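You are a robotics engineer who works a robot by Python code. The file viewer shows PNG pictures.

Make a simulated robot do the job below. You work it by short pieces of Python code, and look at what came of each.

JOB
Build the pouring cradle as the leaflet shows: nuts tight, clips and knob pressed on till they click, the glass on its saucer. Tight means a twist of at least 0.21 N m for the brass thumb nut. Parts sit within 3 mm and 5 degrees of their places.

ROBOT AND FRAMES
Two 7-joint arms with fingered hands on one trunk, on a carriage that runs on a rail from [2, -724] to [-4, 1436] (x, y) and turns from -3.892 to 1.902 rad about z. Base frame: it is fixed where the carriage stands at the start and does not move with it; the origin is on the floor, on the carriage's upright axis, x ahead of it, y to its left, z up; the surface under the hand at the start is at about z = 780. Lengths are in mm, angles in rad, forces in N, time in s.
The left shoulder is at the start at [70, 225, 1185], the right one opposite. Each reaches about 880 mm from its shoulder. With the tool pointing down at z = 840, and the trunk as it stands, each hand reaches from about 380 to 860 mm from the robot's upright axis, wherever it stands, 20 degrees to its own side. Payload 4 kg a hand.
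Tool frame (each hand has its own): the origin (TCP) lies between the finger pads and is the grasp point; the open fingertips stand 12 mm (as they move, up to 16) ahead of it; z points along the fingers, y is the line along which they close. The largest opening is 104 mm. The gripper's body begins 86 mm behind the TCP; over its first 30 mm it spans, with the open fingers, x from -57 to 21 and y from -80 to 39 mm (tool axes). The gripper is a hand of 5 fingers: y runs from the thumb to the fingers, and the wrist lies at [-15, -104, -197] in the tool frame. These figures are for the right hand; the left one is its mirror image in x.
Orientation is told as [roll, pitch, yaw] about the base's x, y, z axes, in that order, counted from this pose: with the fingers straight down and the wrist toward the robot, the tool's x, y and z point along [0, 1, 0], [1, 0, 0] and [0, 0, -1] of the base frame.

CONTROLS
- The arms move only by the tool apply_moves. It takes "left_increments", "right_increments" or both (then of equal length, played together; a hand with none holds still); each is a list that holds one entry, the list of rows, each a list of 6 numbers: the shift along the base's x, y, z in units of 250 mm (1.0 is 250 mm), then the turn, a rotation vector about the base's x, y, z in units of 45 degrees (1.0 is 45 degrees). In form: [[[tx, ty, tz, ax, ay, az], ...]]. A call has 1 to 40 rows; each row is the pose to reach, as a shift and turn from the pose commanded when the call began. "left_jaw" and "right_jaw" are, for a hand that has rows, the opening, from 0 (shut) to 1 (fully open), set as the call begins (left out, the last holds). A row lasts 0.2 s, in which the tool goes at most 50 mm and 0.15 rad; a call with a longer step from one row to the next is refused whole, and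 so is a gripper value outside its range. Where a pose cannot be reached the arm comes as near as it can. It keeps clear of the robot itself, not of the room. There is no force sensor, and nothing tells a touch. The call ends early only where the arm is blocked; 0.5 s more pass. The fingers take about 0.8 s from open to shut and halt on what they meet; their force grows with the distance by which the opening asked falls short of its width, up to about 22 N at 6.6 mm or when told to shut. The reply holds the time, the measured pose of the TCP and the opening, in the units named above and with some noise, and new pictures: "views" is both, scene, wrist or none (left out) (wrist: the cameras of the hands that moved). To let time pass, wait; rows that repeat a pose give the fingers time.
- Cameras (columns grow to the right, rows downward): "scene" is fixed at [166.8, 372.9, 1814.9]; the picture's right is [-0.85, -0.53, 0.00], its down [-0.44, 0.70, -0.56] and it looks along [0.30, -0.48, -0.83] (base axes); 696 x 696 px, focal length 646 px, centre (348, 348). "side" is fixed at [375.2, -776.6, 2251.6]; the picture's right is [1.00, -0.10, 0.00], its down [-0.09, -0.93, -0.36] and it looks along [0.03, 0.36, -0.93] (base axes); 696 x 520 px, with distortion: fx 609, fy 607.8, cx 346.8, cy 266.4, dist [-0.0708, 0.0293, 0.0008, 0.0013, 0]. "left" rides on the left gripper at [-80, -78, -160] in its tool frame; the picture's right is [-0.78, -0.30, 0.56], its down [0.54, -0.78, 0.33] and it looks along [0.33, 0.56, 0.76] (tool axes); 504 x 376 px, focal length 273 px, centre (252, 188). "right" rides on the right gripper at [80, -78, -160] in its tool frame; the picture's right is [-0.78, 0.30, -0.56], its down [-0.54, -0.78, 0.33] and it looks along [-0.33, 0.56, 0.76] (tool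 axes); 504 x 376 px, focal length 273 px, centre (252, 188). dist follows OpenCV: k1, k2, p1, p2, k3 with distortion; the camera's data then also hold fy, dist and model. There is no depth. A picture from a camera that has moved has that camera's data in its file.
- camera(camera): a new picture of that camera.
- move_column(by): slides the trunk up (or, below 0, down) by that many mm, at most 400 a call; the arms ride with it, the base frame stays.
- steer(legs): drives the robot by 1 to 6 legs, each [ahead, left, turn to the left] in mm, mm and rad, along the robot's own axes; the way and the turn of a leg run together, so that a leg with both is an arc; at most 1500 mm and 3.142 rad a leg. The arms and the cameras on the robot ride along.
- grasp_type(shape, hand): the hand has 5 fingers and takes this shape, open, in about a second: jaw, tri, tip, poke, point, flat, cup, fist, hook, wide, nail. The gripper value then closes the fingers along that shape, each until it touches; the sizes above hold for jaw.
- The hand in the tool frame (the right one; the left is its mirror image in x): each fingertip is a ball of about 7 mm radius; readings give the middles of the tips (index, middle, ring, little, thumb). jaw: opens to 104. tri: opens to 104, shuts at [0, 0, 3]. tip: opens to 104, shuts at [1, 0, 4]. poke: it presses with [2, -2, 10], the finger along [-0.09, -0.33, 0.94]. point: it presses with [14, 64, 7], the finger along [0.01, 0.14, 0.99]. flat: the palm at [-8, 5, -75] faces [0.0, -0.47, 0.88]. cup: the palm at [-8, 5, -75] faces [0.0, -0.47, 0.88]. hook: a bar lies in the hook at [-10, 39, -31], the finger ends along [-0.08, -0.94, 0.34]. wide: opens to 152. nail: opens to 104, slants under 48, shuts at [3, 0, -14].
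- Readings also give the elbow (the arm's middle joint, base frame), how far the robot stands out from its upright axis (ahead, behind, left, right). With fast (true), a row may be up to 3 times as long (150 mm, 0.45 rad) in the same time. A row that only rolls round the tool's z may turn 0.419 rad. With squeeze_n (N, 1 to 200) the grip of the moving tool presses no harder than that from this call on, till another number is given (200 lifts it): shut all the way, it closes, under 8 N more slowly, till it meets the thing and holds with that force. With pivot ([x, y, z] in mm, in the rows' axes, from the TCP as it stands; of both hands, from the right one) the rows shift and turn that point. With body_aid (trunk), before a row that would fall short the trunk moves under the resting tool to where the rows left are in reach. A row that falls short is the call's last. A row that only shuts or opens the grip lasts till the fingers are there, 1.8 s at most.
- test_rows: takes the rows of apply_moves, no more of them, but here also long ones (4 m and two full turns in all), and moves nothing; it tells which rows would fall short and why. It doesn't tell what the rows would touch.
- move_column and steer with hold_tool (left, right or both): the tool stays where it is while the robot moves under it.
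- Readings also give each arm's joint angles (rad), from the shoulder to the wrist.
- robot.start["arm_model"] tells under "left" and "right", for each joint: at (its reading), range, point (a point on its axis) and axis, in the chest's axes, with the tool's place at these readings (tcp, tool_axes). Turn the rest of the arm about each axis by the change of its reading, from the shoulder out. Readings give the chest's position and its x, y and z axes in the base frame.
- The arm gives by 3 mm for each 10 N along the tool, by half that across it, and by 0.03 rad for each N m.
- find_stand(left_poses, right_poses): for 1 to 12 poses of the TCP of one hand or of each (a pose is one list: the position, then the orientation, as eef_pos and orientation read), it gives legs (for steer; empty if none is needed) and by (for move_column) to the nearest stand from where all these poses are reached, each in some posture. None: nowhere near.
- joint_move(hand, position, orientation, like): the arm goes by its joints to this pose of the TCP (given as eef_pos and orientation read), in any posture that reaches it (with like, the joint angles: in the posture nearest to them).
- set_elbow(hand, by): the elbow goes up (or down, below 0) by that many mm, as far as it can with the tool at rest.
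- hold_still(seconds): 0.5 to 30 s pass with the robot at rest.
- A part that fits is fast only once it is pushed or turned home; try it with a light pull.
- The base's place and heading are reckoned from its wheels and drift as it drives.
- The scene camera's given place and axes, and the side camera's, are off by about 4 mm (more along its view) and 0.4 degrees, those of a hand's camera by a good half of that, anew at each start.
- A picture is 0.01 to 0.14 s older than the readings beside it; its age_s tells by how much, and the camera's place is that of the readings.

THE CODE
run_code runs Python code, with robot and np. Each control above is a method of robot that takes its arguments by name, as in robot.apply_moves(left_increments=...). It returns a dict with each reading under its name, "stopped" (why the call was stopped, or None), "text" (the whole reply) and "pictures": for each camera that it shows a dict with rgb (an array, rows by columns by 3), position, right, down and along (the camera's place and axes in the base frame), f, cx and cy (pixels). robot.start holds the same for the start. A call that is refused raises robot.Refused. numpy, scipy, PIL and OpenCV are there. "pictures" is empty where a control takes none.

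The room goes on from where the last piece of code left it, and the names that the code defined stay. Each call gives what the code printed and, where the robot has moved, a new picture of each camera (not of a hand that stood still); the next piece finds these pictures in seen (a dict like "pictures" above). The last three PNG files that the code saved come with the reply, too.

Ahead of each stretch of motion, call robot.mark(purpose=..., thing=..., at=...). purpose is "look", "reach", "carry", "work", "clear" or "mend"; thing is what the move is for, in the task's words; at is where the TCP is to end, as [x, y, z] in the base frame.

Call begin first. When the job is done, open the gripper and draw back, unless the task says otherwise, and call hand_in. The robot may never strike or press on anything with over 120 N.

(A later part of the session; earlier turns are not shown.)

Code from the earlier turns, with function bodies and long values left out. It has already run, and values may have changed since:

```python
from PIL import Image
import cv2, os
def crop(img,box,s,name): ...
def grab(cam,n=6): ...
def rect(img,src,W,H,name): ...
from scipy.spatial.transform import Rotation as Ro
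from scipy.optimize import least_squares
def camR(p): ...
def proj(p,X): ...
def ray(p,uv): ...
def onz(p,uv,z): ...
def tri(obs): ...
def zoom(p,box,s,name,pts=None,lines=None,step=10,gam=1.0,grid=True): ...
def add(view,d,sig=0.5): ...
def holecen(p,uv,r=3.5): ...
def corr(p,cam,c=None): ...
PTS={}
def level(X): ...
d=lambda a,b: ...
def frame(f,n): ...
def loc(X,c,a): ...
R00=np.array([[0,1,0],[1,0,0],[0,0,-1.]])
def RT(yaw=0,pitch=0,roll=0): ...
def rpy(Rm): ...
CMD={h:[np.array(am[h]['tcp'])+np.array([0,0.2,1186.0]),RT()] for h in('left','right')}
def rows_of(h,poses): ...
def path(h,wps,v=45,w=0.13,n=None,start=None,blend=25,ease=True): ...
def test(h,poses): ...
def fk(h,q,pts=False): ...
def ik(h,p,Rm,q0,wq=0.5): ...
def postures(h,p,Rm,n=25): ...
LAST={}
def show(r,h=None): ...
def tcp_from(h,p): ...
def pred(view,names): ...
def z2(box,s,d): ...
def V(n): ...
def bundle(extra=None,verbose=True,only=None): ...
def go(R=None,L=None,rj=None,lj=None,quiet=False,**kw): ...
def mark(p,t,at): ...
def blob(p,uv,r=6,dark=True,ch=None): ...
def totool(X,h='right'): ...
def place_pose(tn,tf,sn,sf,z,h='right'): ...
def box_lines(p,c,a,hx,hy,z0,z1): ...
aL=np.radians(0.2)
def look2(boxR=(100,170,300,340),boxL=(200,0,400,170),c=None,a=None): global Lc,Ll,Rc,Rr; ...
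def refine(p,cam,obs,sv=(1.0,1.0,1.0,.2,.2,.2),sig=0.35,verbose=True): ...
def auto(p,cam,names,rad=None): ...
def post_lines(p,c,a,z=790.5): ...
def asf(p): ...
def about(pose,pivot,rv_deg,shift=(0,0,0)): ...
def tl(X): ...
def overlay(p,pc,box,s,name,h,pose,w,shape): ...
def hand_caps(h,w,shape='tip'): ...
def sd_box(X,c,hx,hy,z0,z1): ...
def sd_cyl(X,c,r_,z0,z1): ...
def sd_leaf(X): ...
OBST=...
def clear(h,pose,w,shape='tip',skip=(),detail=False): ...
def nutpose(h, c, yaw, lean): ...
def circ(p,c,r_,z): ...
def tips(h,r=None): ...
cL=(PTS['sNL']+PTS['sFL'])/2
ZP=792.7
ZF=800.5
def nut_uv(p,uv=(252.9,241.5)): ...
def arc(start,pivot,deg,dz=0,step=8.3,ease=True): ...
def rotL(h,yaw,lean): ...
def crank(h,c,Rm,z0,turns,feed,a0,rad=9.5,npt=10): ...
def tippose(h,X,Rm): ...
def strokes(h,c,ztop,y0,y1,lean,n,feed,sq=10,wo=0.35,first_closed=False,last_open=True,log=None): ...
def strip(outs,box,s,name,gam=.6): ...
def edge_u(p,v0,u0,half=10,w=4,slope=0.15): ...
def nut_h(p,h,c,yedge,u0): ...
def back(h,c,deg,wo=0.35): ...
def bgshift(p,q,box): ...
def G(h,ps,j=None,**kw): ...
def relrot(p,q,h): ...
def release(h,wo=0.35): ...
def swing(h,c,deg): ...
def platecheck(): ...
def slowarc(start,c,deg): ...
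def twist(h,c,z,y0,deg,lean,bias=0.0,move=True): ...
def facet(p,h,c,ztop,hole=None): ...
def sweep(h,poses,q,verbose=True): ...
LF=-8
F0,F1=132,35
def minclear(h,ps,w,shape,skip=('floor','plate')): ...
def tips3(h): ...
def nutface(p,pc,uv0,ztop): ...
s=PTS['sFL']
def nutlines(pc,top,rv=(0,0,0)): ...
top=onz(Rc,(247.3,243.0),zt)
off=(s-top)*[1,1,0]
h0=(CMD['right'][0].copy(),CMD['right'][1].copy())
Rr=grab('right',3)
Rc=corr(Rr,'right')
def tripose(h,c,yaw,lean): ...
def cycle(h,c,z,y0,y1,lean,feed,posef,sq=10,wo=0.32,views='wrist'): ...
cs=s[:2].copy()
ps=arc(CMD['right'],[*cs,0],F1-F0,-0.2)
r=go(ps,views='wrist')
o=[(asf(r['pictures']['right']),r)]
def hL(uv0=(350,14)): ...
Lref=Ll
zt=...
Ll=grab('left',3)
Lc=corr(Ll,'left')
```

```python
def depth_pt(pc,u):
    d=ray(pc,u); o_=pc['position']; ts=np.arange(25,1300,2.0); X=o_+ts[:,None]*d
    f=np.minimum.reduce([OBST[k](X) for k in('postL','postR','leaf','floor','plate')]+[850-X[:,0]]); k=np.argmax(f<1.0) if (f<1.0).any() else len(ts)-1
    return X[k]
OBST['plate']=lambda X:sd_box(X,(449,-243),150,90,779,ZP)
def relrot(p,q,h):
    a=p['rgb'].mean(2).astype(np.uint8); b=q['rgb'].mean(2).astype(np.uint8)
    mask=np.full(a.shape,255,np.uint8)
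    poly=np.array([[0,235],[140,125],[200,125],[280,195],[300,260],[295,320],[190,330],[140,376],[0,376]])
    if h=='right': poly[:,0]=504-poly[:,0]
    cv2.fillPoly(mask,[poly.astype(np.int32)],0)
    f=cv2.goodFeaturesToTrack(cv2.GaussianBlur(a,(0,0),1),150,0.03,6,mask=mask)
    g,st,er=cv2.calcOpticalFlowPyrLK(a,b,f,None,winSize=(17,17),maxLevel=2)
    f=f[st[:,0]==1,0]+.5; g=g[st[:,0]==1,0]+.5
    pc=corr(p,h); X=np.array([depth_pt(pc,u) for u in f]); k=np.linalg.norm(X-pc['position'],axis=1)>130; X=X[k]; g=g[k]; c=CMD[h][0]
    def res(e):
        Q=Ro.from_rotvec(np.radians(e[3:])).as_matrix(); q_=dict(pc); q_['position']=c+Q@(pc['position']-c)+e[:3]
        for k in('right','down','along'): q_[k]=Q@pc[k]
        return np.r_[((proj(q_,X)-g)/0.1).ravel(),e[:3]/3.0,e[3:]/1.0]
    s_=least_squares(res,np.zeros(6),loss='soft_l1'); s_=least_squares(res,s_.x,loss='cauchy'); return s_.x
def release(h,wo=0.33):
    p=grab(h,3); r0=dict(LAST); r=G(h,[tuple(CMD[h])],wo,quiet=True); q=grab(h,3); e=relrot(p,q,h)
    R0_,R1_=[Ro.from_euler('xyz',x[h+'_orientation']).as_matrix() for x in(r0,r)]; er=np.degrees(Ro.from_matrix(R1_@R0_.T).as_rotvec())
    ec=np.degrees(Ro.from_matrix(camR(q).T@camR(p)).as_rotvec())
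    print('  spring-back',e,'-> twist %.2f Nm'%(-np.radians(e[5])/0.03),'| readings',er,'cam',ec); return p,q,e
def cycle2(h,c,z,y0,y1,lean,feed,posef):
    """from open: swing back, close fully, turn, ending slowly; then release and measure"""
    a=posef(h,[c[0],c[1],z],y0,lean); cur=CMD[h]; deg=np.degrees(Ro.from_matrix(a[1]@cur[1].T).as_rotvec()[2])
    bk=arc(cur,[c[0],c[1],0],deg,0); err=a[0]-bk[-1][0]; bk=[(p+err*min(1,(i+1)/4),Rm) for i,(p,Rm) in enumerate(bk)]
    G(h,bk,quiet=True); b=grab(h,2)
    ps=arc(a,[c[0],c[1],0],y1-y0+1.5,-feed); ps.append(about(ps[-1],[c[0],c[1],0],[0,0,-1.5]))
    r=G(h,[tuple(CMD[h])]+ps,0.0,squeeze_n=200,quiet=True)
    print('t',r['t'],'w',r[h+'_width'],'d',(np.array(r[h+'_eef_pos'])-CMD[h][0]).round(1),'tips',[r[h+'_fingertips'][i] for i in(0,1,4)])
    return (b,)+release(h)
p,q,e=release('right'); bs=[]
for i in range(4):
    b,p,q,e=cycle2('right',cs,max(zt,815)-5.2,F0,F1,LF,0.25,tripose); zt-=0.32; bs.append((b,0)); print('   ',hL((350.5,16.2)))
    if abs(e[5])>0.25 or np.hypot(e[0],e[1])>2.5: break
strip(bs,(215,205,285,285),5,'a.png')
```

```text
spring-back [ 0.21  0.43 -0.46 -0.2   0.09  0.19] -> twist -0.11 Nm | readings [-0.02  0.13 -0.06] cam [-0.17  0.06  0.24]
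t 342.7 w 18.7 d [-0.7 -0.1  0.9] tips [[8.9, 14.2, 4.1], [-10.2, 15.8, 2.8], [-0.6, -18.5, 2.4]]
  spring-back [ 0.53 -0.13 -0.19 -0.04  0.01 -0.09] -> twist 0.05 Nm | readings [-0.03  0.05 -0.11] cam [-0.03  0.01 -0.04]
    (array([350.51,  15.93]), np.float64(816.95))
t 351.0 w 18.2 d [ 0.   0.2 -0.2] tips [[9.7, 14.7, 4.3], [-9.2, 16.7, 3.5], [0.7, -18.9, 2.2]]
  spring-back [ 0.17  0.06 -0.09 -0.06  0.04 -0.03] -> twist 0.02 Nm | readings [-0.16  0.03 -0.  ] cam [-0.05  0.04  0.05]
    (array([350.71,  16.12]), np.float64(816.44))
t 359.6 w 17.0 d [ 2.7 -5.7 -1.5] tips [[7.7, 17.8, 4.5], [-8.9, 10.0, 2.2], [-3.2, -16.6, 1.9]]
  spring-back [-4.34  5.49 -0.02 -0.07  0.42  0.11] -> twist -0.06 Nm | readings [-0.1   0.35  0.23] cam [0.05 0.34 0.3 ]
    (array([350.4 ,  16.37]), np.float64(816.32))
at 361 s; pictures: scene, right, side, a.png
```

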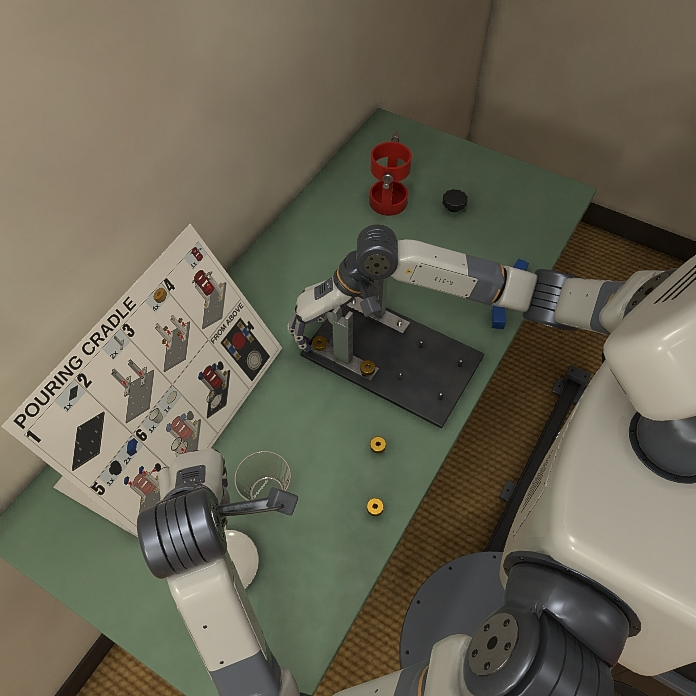

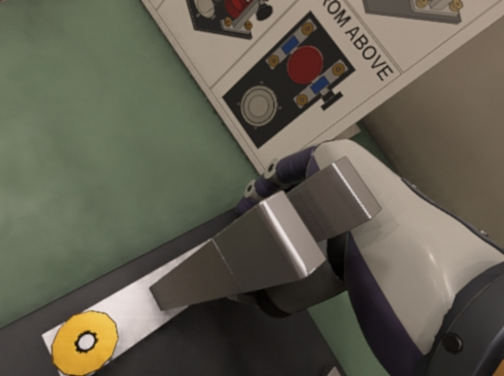

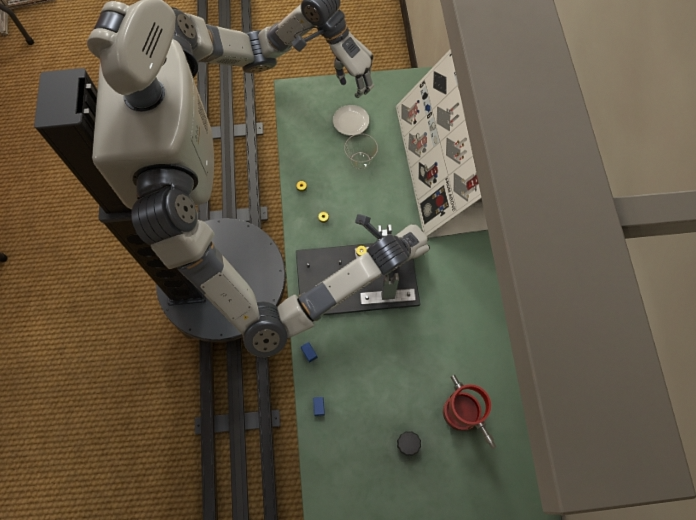

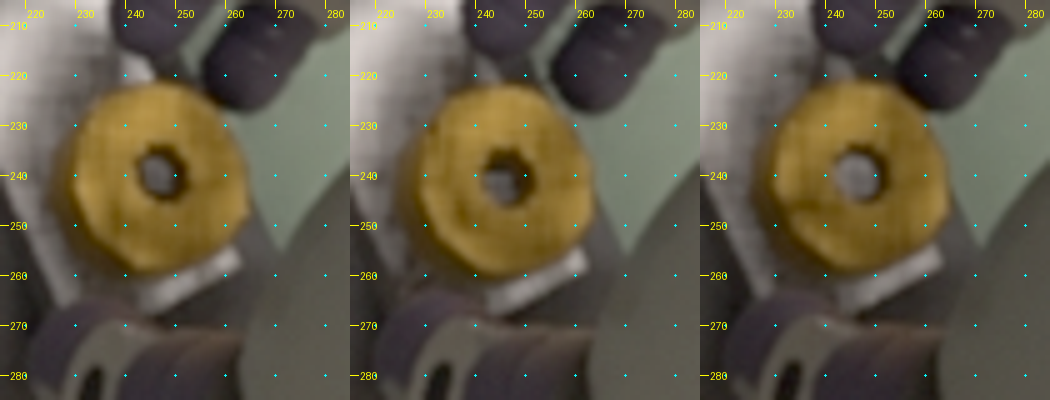

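```python
def short_twist(h,c,z,y0,deg,lean,posef,bias=0.0):
    a=posef(h,[c[0],c[1],z],y0,lean); a=(a[0]+bias*RT(y0)[:,0],a[1]); cur=CMD[h]; d_=np.degrees(Ro.from_matrix(a[1]@cur[1].T).as_rotvec()[2])
    bk=arc(cur,[c[0],c[1],0],d_,0); err=a[0]-bk[-1][0]; bk=[(p+err*min(1,(i+1)/min(4,len(bk))),Rm) for i,(p,Rm) in enumerate(bk)]
    G(h,bk,quiet=True); b=grab(h,3)
    r=G(h,[tuple(CMD[h])]+slowarc(CMD[h],c,-deg),0.0,squeeze_n=200,quiet=True)
    print('t',r['t'],'w',r[h+'_width'],'d',(np.array(r[h+'_eef_pos'])-CMD[h][0]).round(1),'tips',[r[h+'_fingertips'][i] for i in(0,1,4)],r['chest position'],r['robot x, y, heading'],r['chest axes'])
    out=(b,)+release(h); print(LAST['chest position'],LAST['robot x, y, heading'],LAST['chest axes']); return out
b,p,q,e=short_twist('right',cs,809.8,122,14,LF,tripose)
Image.fromarray(np.hstack([facet(x,'right',s,815) for x in (b,p,q)])).save('b.png')
strip([(b,0),(p,0),(q,0)],(215,200,285,290),6,'a.png')
```

```text
t 365.9 w 17.6 d [-1.3 -0.5  0.8] tips [[10.8, 14.4, 3.6], [-9.0, 15.6, 3.8], [-0.5, -17.6, 3.9]] [0.5, -0.1, 1184.2] [1.4, 3.0, 0.001] [[1.0, -0.0001, 0.0002], [0.0001, 1.0, 0.0002], [-0.0002, -0.0002, 1.0]]
  spring-back [ 0.53  0.29 -0.49  0.01 -0.05 -0.04] -> twist 0.02 Nm | readings [-0.11 -0.04 -0.11] cam [-0.   -0.05 -0.03]
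[0.7, 0.1, 1184.2] [1.4, 3.0, 0.001] [[1.0, 0.0, 0.0], [0.0, 1.0, 0.0], [0.0, 0.0, 1.0]]
at 367 s; pictures: scene, right, side, b.png, a.png
```

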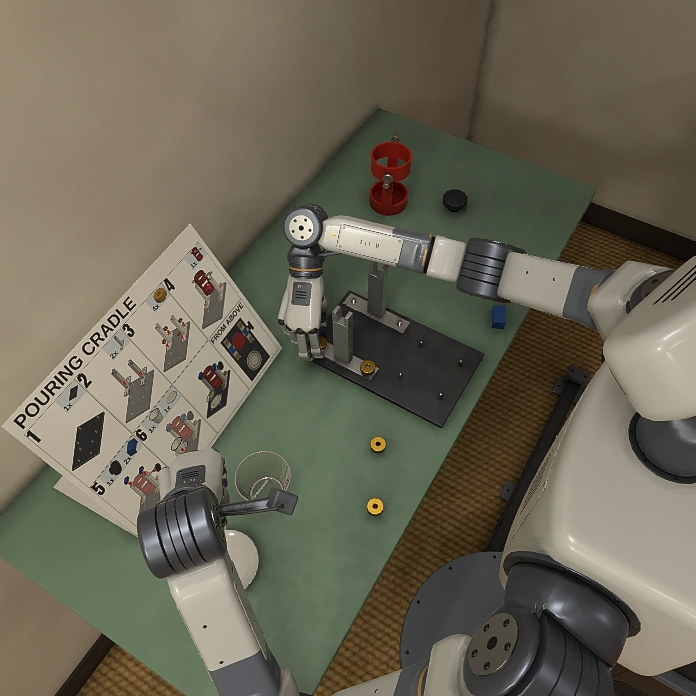

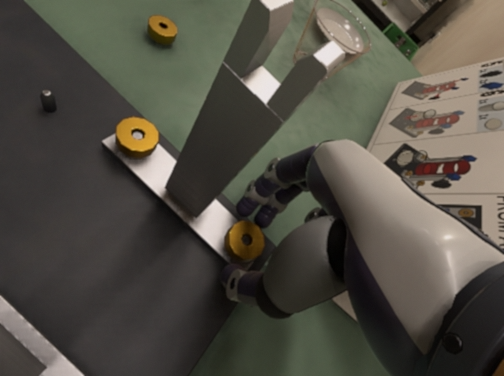

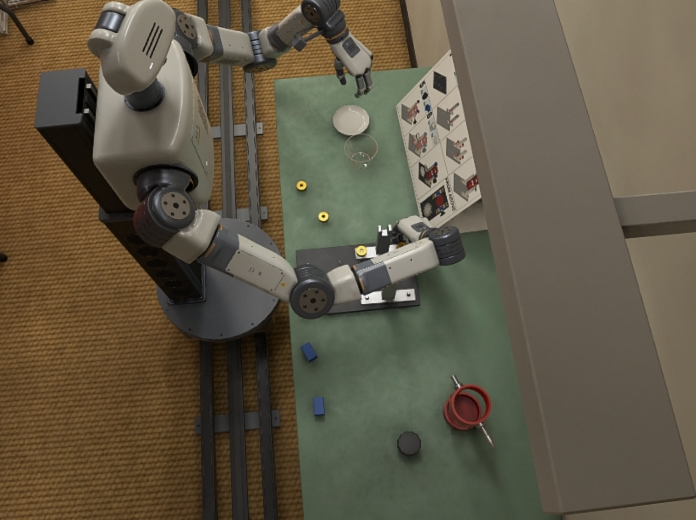

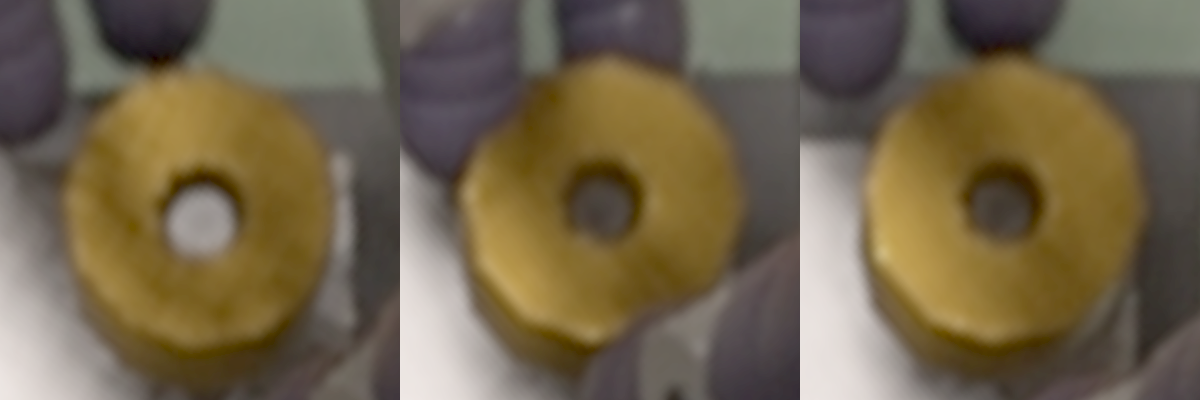

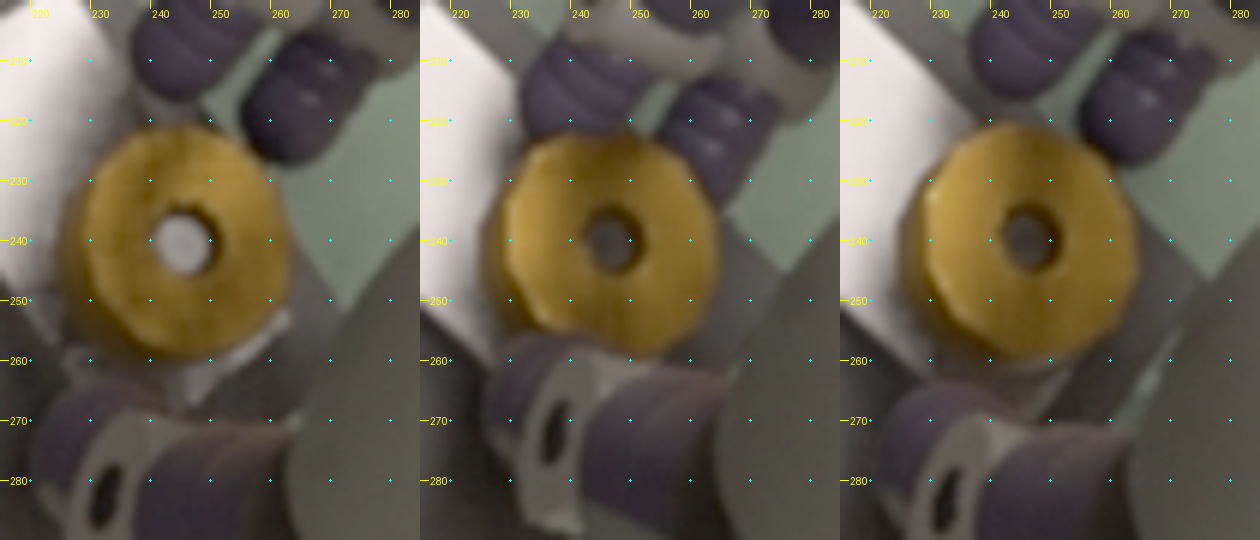

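```python
from scipy.ndimage import map_coordinates
from scipy.spatial import ConvexHull
def nut_angle(p,h,c,ztop=815.0,show=None,excl=()):
    pc=corr(p,h); rgb=p['f32']; Y=(0.5*(rgb[...,0]+rgb[...,1])-rgb[...,2]); 
    ch=Y/(rgb.mean(2)+8)
    u0=proj(pc,[c[0],c[1],ztop-5])[0]; mm=np.linalg.norm(np.array([c[0],c[1],ztop])-pc['position'])/pc['f']
    def hull(x):
        t=np.radians(x[2]+30*np.arange(12)); X=np.r_[np.c_[c[0]+x[0]+x[3]*np.cos(t),c[1]+x[1]+x[3]*np.sin(t),0*t+ztop],np.c_[c[0]+x[0]+x[3]*np.cos(t),c[1]+x[1]+x[3]*np.sin(t),0*t+ztop-x[4]]]
        return proj(pc,X)
    pts=[];ws=[]; rs=np.arange(8/mm,21/mm,0.1)
    for a in np.radians(np.arange(0,360,2.0)):
        d=np.array([np.cos(a),np.sin(a)]); U=u0+rs[:,None]*d
        cv=map_coordinates(ch,[U[:,1]-.5,U[:,0]-.5],order=1); k=np.where(cv>0.42)[0]
        if len(k)==0 or k[-1]>len(rs)-28: continue
        k=k[-1]; col=np.array([map_coordinates(rgb[...,j],[U[:,1]-.5,U[:,0]-.5],order=3,prefilter=False) for j in range(3)]).T
        lo,hi=max(k-22,0),k+24; ci,co=col[lo],col[hi]; v=ci-co
        if np.linalg.norm(v)<22: continue
        f=(col[lo:hi+1]-co)@v/(v@v); pos=rs[lo]+np.clip(f,0,1).sum()*0.1
        pts.append(u0+pos*d); ws.append(min(np.linalg.norm(v)/50,1.0))
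    pts=np.array(pts); ws=np.array(ws)
    def res(x):
        H=ConvexHull(hull(x)); return np.r_[ws*(pts@H.equations[:,:2].T+H.equations[:,2]).max(1)/0.15,(x[4]-10.2)/0.5]
    x=least_squares(res,[0,0,0,14.1,10.2],loss='cauchy').x
    cs_=[]
    for a in np.arange(0,30,2.5):
        s_=least_squares(lambda y:res([y[0],y[1],a,y[2],y[3]]),x[[0,1,3,4]],loss='cauchy'); cs_.append((s_.cost,a,s_.x))
    c0,a,y=min(cs_,key=lambda z:z[0]); s_=least_squares(res,[y[0],y[1],a,y[2],y[3]],loss='cauchy')
    if show:
        Hh=hull(s_.x); H=ConvexHull(Hh); zoom(p,(u0[0]-32,u0[1]-32,u0[0]+32,u0[1]+32),12,show,gam=.6,lines=[Hh[list(H.vertices)+[H.vertices[0]]]])
    return round(s_.x[2]%30,1),s_.x.round(2),'contrast %.0f'%(max(z[0] for z in cs_)-c0)
for x,nm_ in((bs[2][0],None),(b,'a.png'),(q,'b.png')): print(nut_angle(x,'right',s,show=nm_))
```

```text
(np.float64(15.9), array([ 0.71,  1.79, 15.88, 13.85, 10.88]), 'contrast 27')
(np.float64(21.0), array([ 0.05,  0.07, 20.96, 13.65, 12.41]), 'contrast 34')
(np.float64(29.6), array([ 0.43,  0.12, -0.37, 14.26, 10.07]), 'contrast 37')
at 367 s; pictures: a.png, b.png
```

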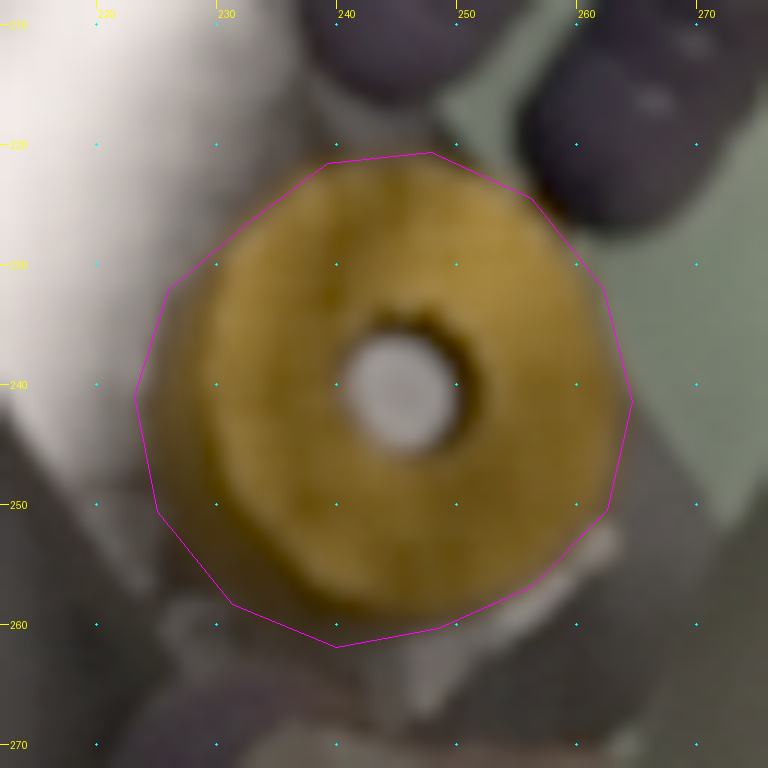

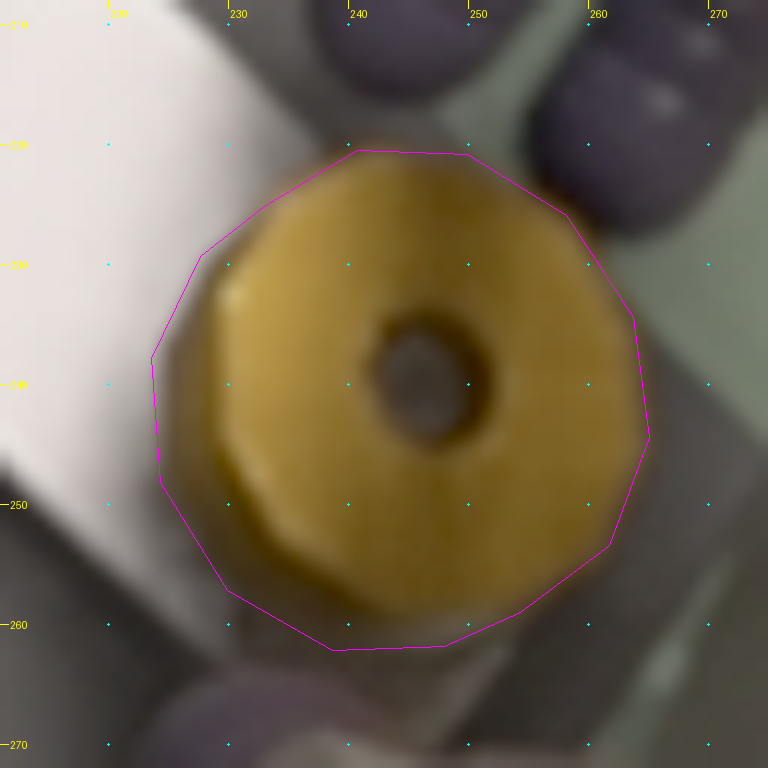

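```python
def short_twist(h,c,z,y0,deg,lean,posef,bias=0.0,wait=6):
    a=posef(h,[c[0],c[1],z],y0,lean); a=(a[0]+bias*RT(y0)[:,0],a[1]); cur=CMD[h]; d_=np.degrees(Ro.from_matrix(a[1]@cur[1].T).as_rotvec()[2])
    bk=arc(cur,[c[0],c[1],0],d_,0); err=a[0]-bk[-1][0]; bk=[(p+err*min(1,(i+1)/min(4,len(bk))),Rm) for i,(p,Rm) in enumerate(bk)]
    G(h,bk,quiet=True); b=grab(h,3)
    r=G(h,[tuple(CMD[h])]*wait,0.0,squeeze_n=200,quiet=True); g_=grab(h,3)
    print('t',r['t'],'w',r[h+'_width'],'tips',r[h+'_fingertips'],'grip pull',relrot(b,g_,h))
    r=G(h,slowarc(CMD[h],c,-deg),quiet=True)
    print('t',r['t'],'w',r[h+'_width'],'d',(np.array(r[h+'_eef_pos'])-CMD[h][0]).round(1),'tips',r[h+'_fingertips'],r['chest position'],r['chest axes'])
    out=(b,g_)+release(h); return out
q1=q
b,g_,p,q,e=short_twist('right',cs,809.8,124,16,LF,tripose)
strip([(q1,0),(g_,0),(p,0),(q,0)],(215,195,285,290),5.5,'a.png')
```

```text
t 370.8 w 20.1 tips [[8.6, 15.7, 4.4], [-8.8, 17.4, 2.6], [-24.8, -4.8, -65.0], [-37.2, -7.4, -70.0], [-0.4, -18.1, 2.8]] grip pull [-0.27  0.23 -0.11 -0.01  0.02 -0.02]
t 372.3 w 19.1 d [-0.6  0.2 -0.2] tips [[9.6, 15.2, 4.0], [-8.8, 16.0, 2.2], [-24.7, -4.0, -64.3], [-37.2, -7.4, -70.0], [-3.4, -18.2, 1.7]] [0.9, 0.0, 1184.2] [[1.0, 0.0001, -0.0001], [-0.0001, 1.0, 0.0001], [0.0001, -0.0001, 1.0]]
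  spring-back [ 0.24  0.08  0.15 -0.02  0.08 -0.14] -> twist 0.08 Nm | readings [ 0.    0.18 -0.17] cam [-0.19  0.01 -0.33]
at 374 s; pictures: scene, side, a.png
```

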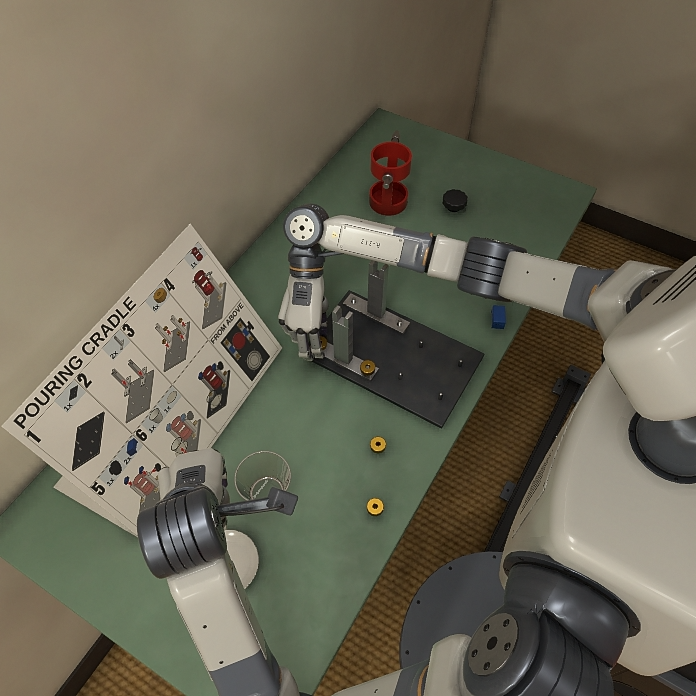

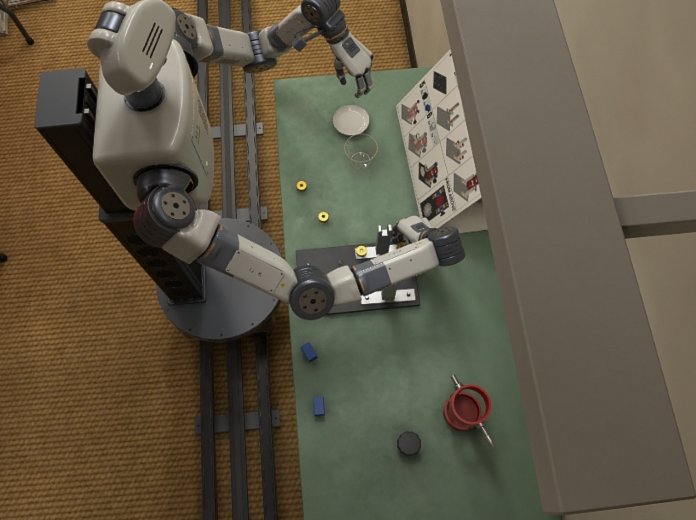

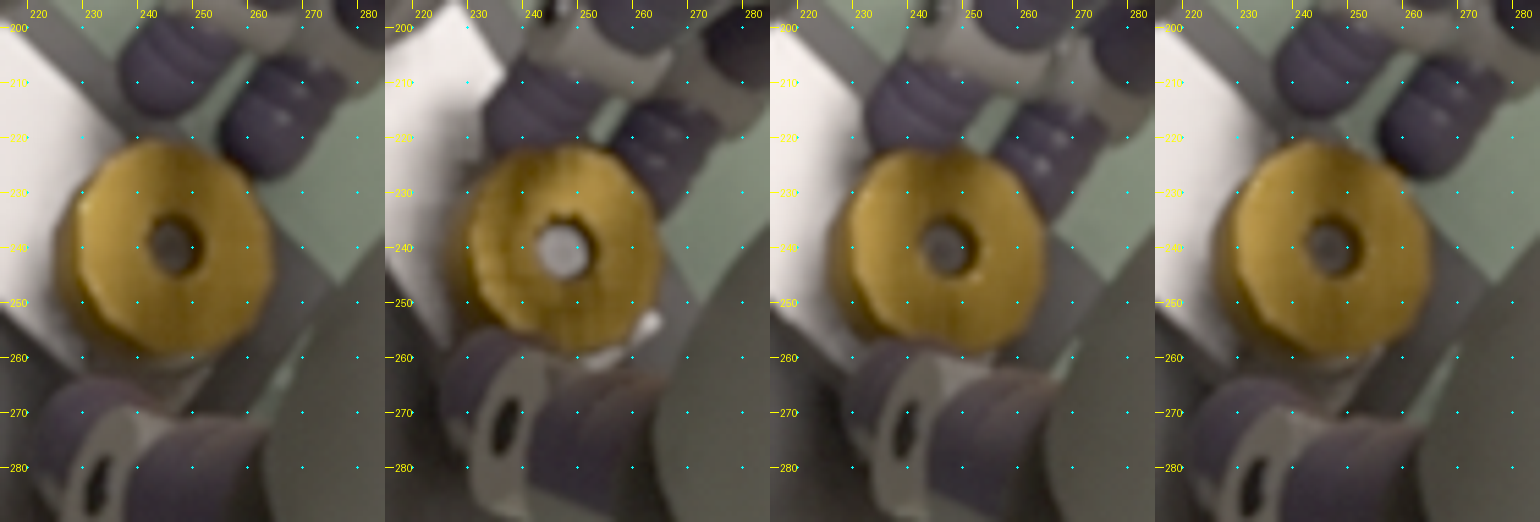

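```python
def nut_angle(p,h,c,ztop=815.0,ret=False):
    pc=corr(p,h); rgb=p['f32']; cen=np.array(c[:2],float)
    def samp(X):
        uv=proj(pc,X); return np.stack([map_coordinates(rgb[...,j],[uv[:,1]-.5,uv[:,0]-.5],order=3) for j in range(3)],1)
    # centre from yellow top face edge, iterate
    ph=np.radians(np.arange(0,360,2.0)); rs=np.arange(10,18,0.08)
    # coarse centre: bore
    xs=np.arange(-9,9.1,0.5); X,Y=np.meshgrid(np.arange(-24,24,.5),np.arange(-24,24,.5)); col=samp(np.c_[X.ravel()+cen[0],Y.ravel()+cen[1],np.full(X.size,ztop)]).reshape(*X.shape,3)
    yel=(0.5*(col[...,0]+col[...,1])-col[...,2]); ker=((np.hypot(X,Y)>5)&(np.hypot(X,Y)<13.3)).astype(np.float32)[20:77,20:77]
    sc=cv2.filter2D(np.clip(yel,0,np.percentile(yel,88)).astype(np.float32),-1,ker); iy,ix=np.unravel_index(sc.argmax(),sc.shape); cen=cen+[X[iy,ix],Y[iy,ix]]
    P_,R_=np.meshgrid(ph,rs,indexing='ij'); col=samp(np.c_[(cen[0]+R_*np.cos(P_)).ravel(),(cen[1]+R_*np.sin(P_)).ravel(),np.full(R_.size,ztop)]).reshape(*R_.shape,3)
    yel=0.5*(col[...,0]+col[...,1])-col[...,2]; g=-np.gradient(cv2.GaussianBlur(yel.astype(np.float32),(0,0),sigmaX=3,sigmaY=0.7),axis=1)
    g[:,(rs<12)|(rs>15.8)]=0; k=g.argmax(1); re=rs[k]; w=np.clip(g.max(1)/np.percentile(g.max(1),60),0,1)
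    def res(x,poly=True):
        d=(ph-np.radians(x[3]))%(np.pi/6)-np.pi/12; r_=x[2]*np.cos(np.pi/12)/np.cos(d) if poly else x[2]
        return w*(re-(r_+x[0]*np.cos(ph)+x[1]*np.sin(ph)+x[4]*np.cos(2*ph)+x[5]*np.sin(2*ph)))/0.1
    x=least_squares(lambda x:res(x,False),[0,0,13.7,0,0,0],loss='cauchy').x
    cs_=[(least_squares(lambda y:res([y[0],y[1],y[2],a,y[3],y[4]]),x[[0,1,2,4,5]],loss='cauchy').cost,a) for a in np.arange(0,30,1.5)]
    cst=np.array([z[0] for z in cs_]); an=np.radians(np.array([z[1] for z in cs_])*12); z=((cst.mean()-cst)*np.exp(1j*an)).sum()
    return round(np.degrees(np.angle(z))/12%30,1),round(cst.max()-cst.min()),(cen+x[:2]-c[:2]).round(1)
print([nut_angle(x,'right',s) for x in (q1,b,g_,p,q)])
def stepped(h,c,z,y0,steps,lean,posef,bias=0.0):
    a=posef(h,[c[0],c[1],z],y0,lean); a=(a[0]+bias*RT(y0)[:,0],a[1]); cur=CMD[h]; d_=np.degrees(Ro.from_matrix(a[1]@cur[1].T).as_rotvec()[2])
    bk=arc(cur,[c[0],c[1],0],d_,0); err=a[0]-bk[-1][0]; bk=[(p+err*min(1,(i+1)/min(4,len(bk))),Rm) for i,(p,Rm) in enumerate(bk)]
    G(h,bk,quiet=True)
    r=G(h,[tuple(CMD[h])]*4,0.0,squeeze_n=200,quiet=True); pics=[grab(h,3)]
    for st in steps:
        r=G(h,[about(CMD[h],[c[0],c[1],0],[0,0,-st*k]) for k in(.6,1)],quiet=True); pics.append(grab(h,3))
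        d=CMD[h][1].T@(np.array(r[h+'_eef_pos'])-CMD[h][0]); Rm=Ro.from_euler('xyz',r[h+'_orientation']).as_matrix()@R00
        print('w',r[h+'_width'],'d tool',d.round(1),'rz %.2f'%np.degrees(Ro.from_matrix(Rm@CMD[h][1].T).as_rotvec())[2],'tips',[r[h+'_fingertips'][i] for i in(0,1,4)],nut_angle(pics[-1],h,c))
    p,q,e=release(h); print(nut_angle(q,h,c)); return pics+[q]
pics=stepped('right',cs,809.8,130,[9,8,8,8],LF,tripose,bias=0.5)
strip([(x,0) for x in pics],(222,200,277,285),4.8,'a.png')
Image.fromarray(np.hstack([facet(x,'right',s,815)[40:360,40:360] for x in pics[1:]])).save('b.png')
```

```text
[(np.float64(26.2), 67, array([ 0.3, -0.2])), (np.float64(25.5), 72, array([-0. ,  0.5])), (np.float64(27.7), 49, array([-0.2,  0.5])), (np.float64(26.3), 46, array([-0.5,  0.2])), (np.float64(24.7), 62, array([ 0.2, -0.1]))]
w 17.8 d tool [ 1.6  0.2 -0.8] rz 0.18 tips [[9.4, 15.1, 4.3], [-8.3, 16.9, 4.5], [-3.3, -17.5, 2.1]] (np.float64(29.1), 45, array([-0.4,  0. ]))
w 16.7 d tool [ 2.2  0.  -0.8] rz 0.33 tips [[10.3, 14.7, 4.0], [-8.8, 17.1, 4.6], [-4.8, -18.1, 2.2]] (np.float64(25.7), 57, array([1.6, 0.1]))
w 16.8 d tool [ 1.8 -0.7 -0.8] rz 0.60 tips [[10.9, 13.4, 4.2], [-10.0, 17.0, 4.4], [-5.9, -17.3, 1.0]] (np.float64(25.3), 55, array([0.4, 0. ]))
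w 11.3 d tool [5.9 5.1 0.4] rz 0.35 tips [[8.1, 9.0, 3.3], [-9.0, 13.1, 3.0], [13.8, 2.2, -3.0]] (np.float64(11.2), 18, array([-21.1,  -9.9]))
  spring-back [ 5.35 -4.4   0.96 -0.49 -0.31 -0.33] -> twist 0.19 Nm | readings [-0.48 -0.35 -0.29] cam [-0.46 -0.37 -0.36]
(np.float64(25.6), 54, array([ 0.6, -0.3]))
at 381 s; pictures: scene, right, side, a.png, b.png
```

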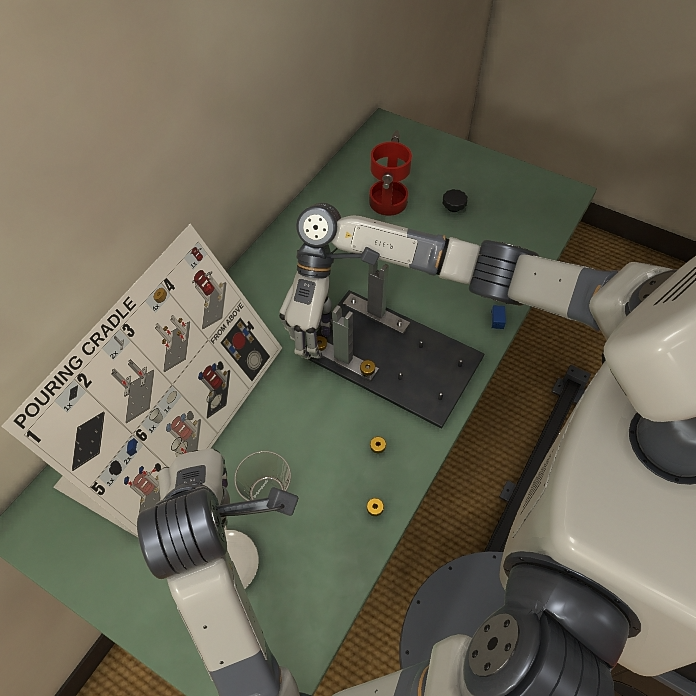

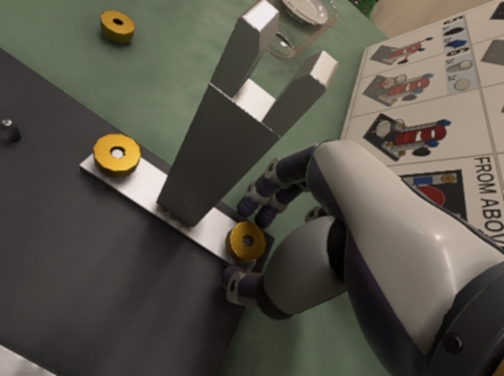

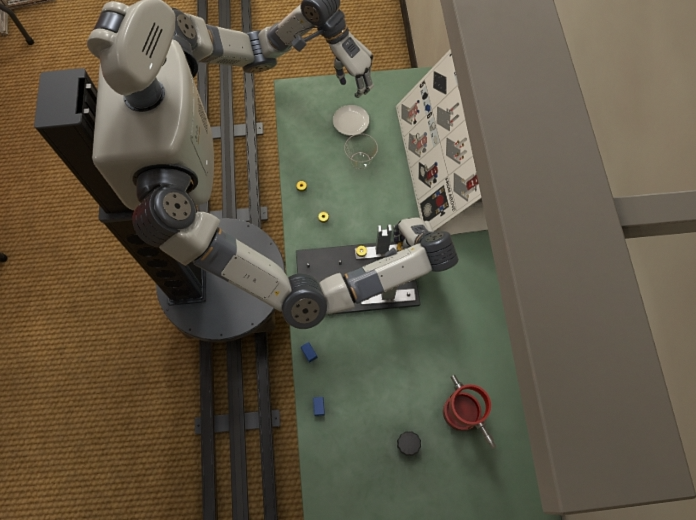

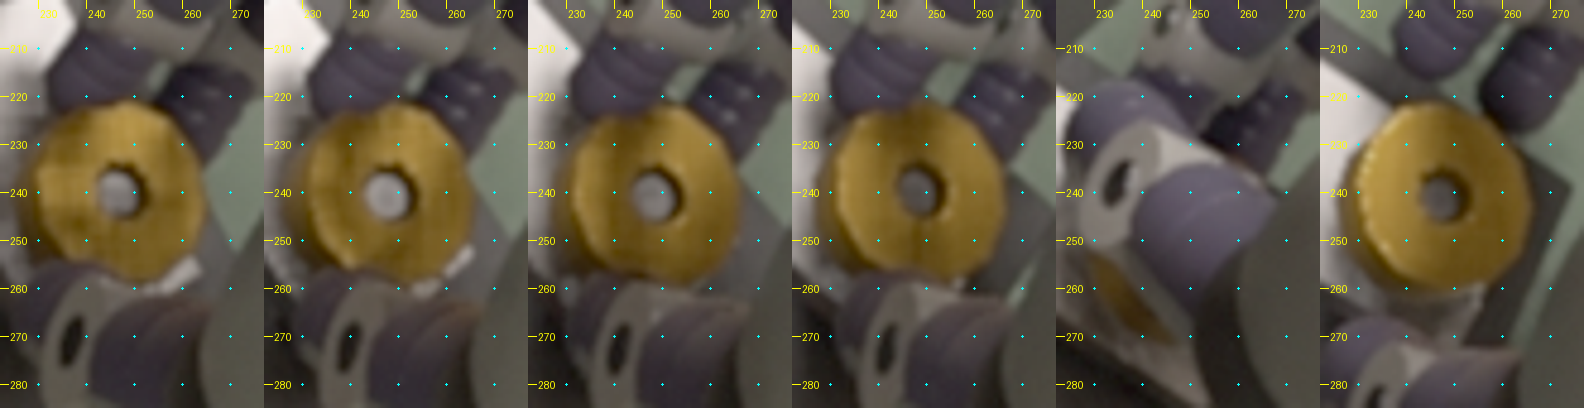

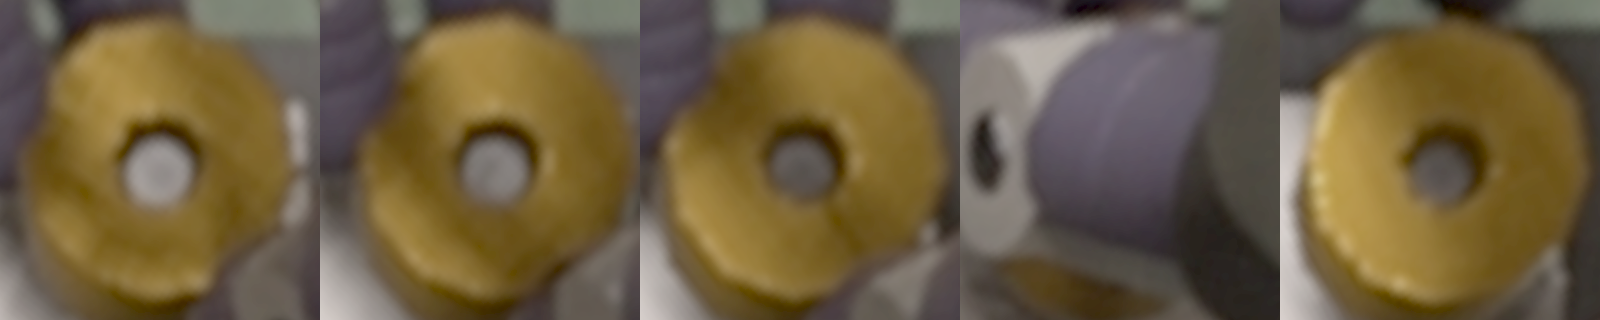

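```python
S1=grab('scene',6); D1=grab('side',6); R1=grab('right',4)
Image.fromarray(S1['rgb']).resize((1044,1044),Image.BICUBIC).save('s.png')
Image.fromarray(D1['rgb']).resize((1392,1040),Image.BICUBIC).save('d.png')
Image.fromarray(R1['rgb']).resize((1008,752),Image.BICUBIC).save('r.png')
```

```text
at 381 s; pictures: s.png, d.png, r.png
```

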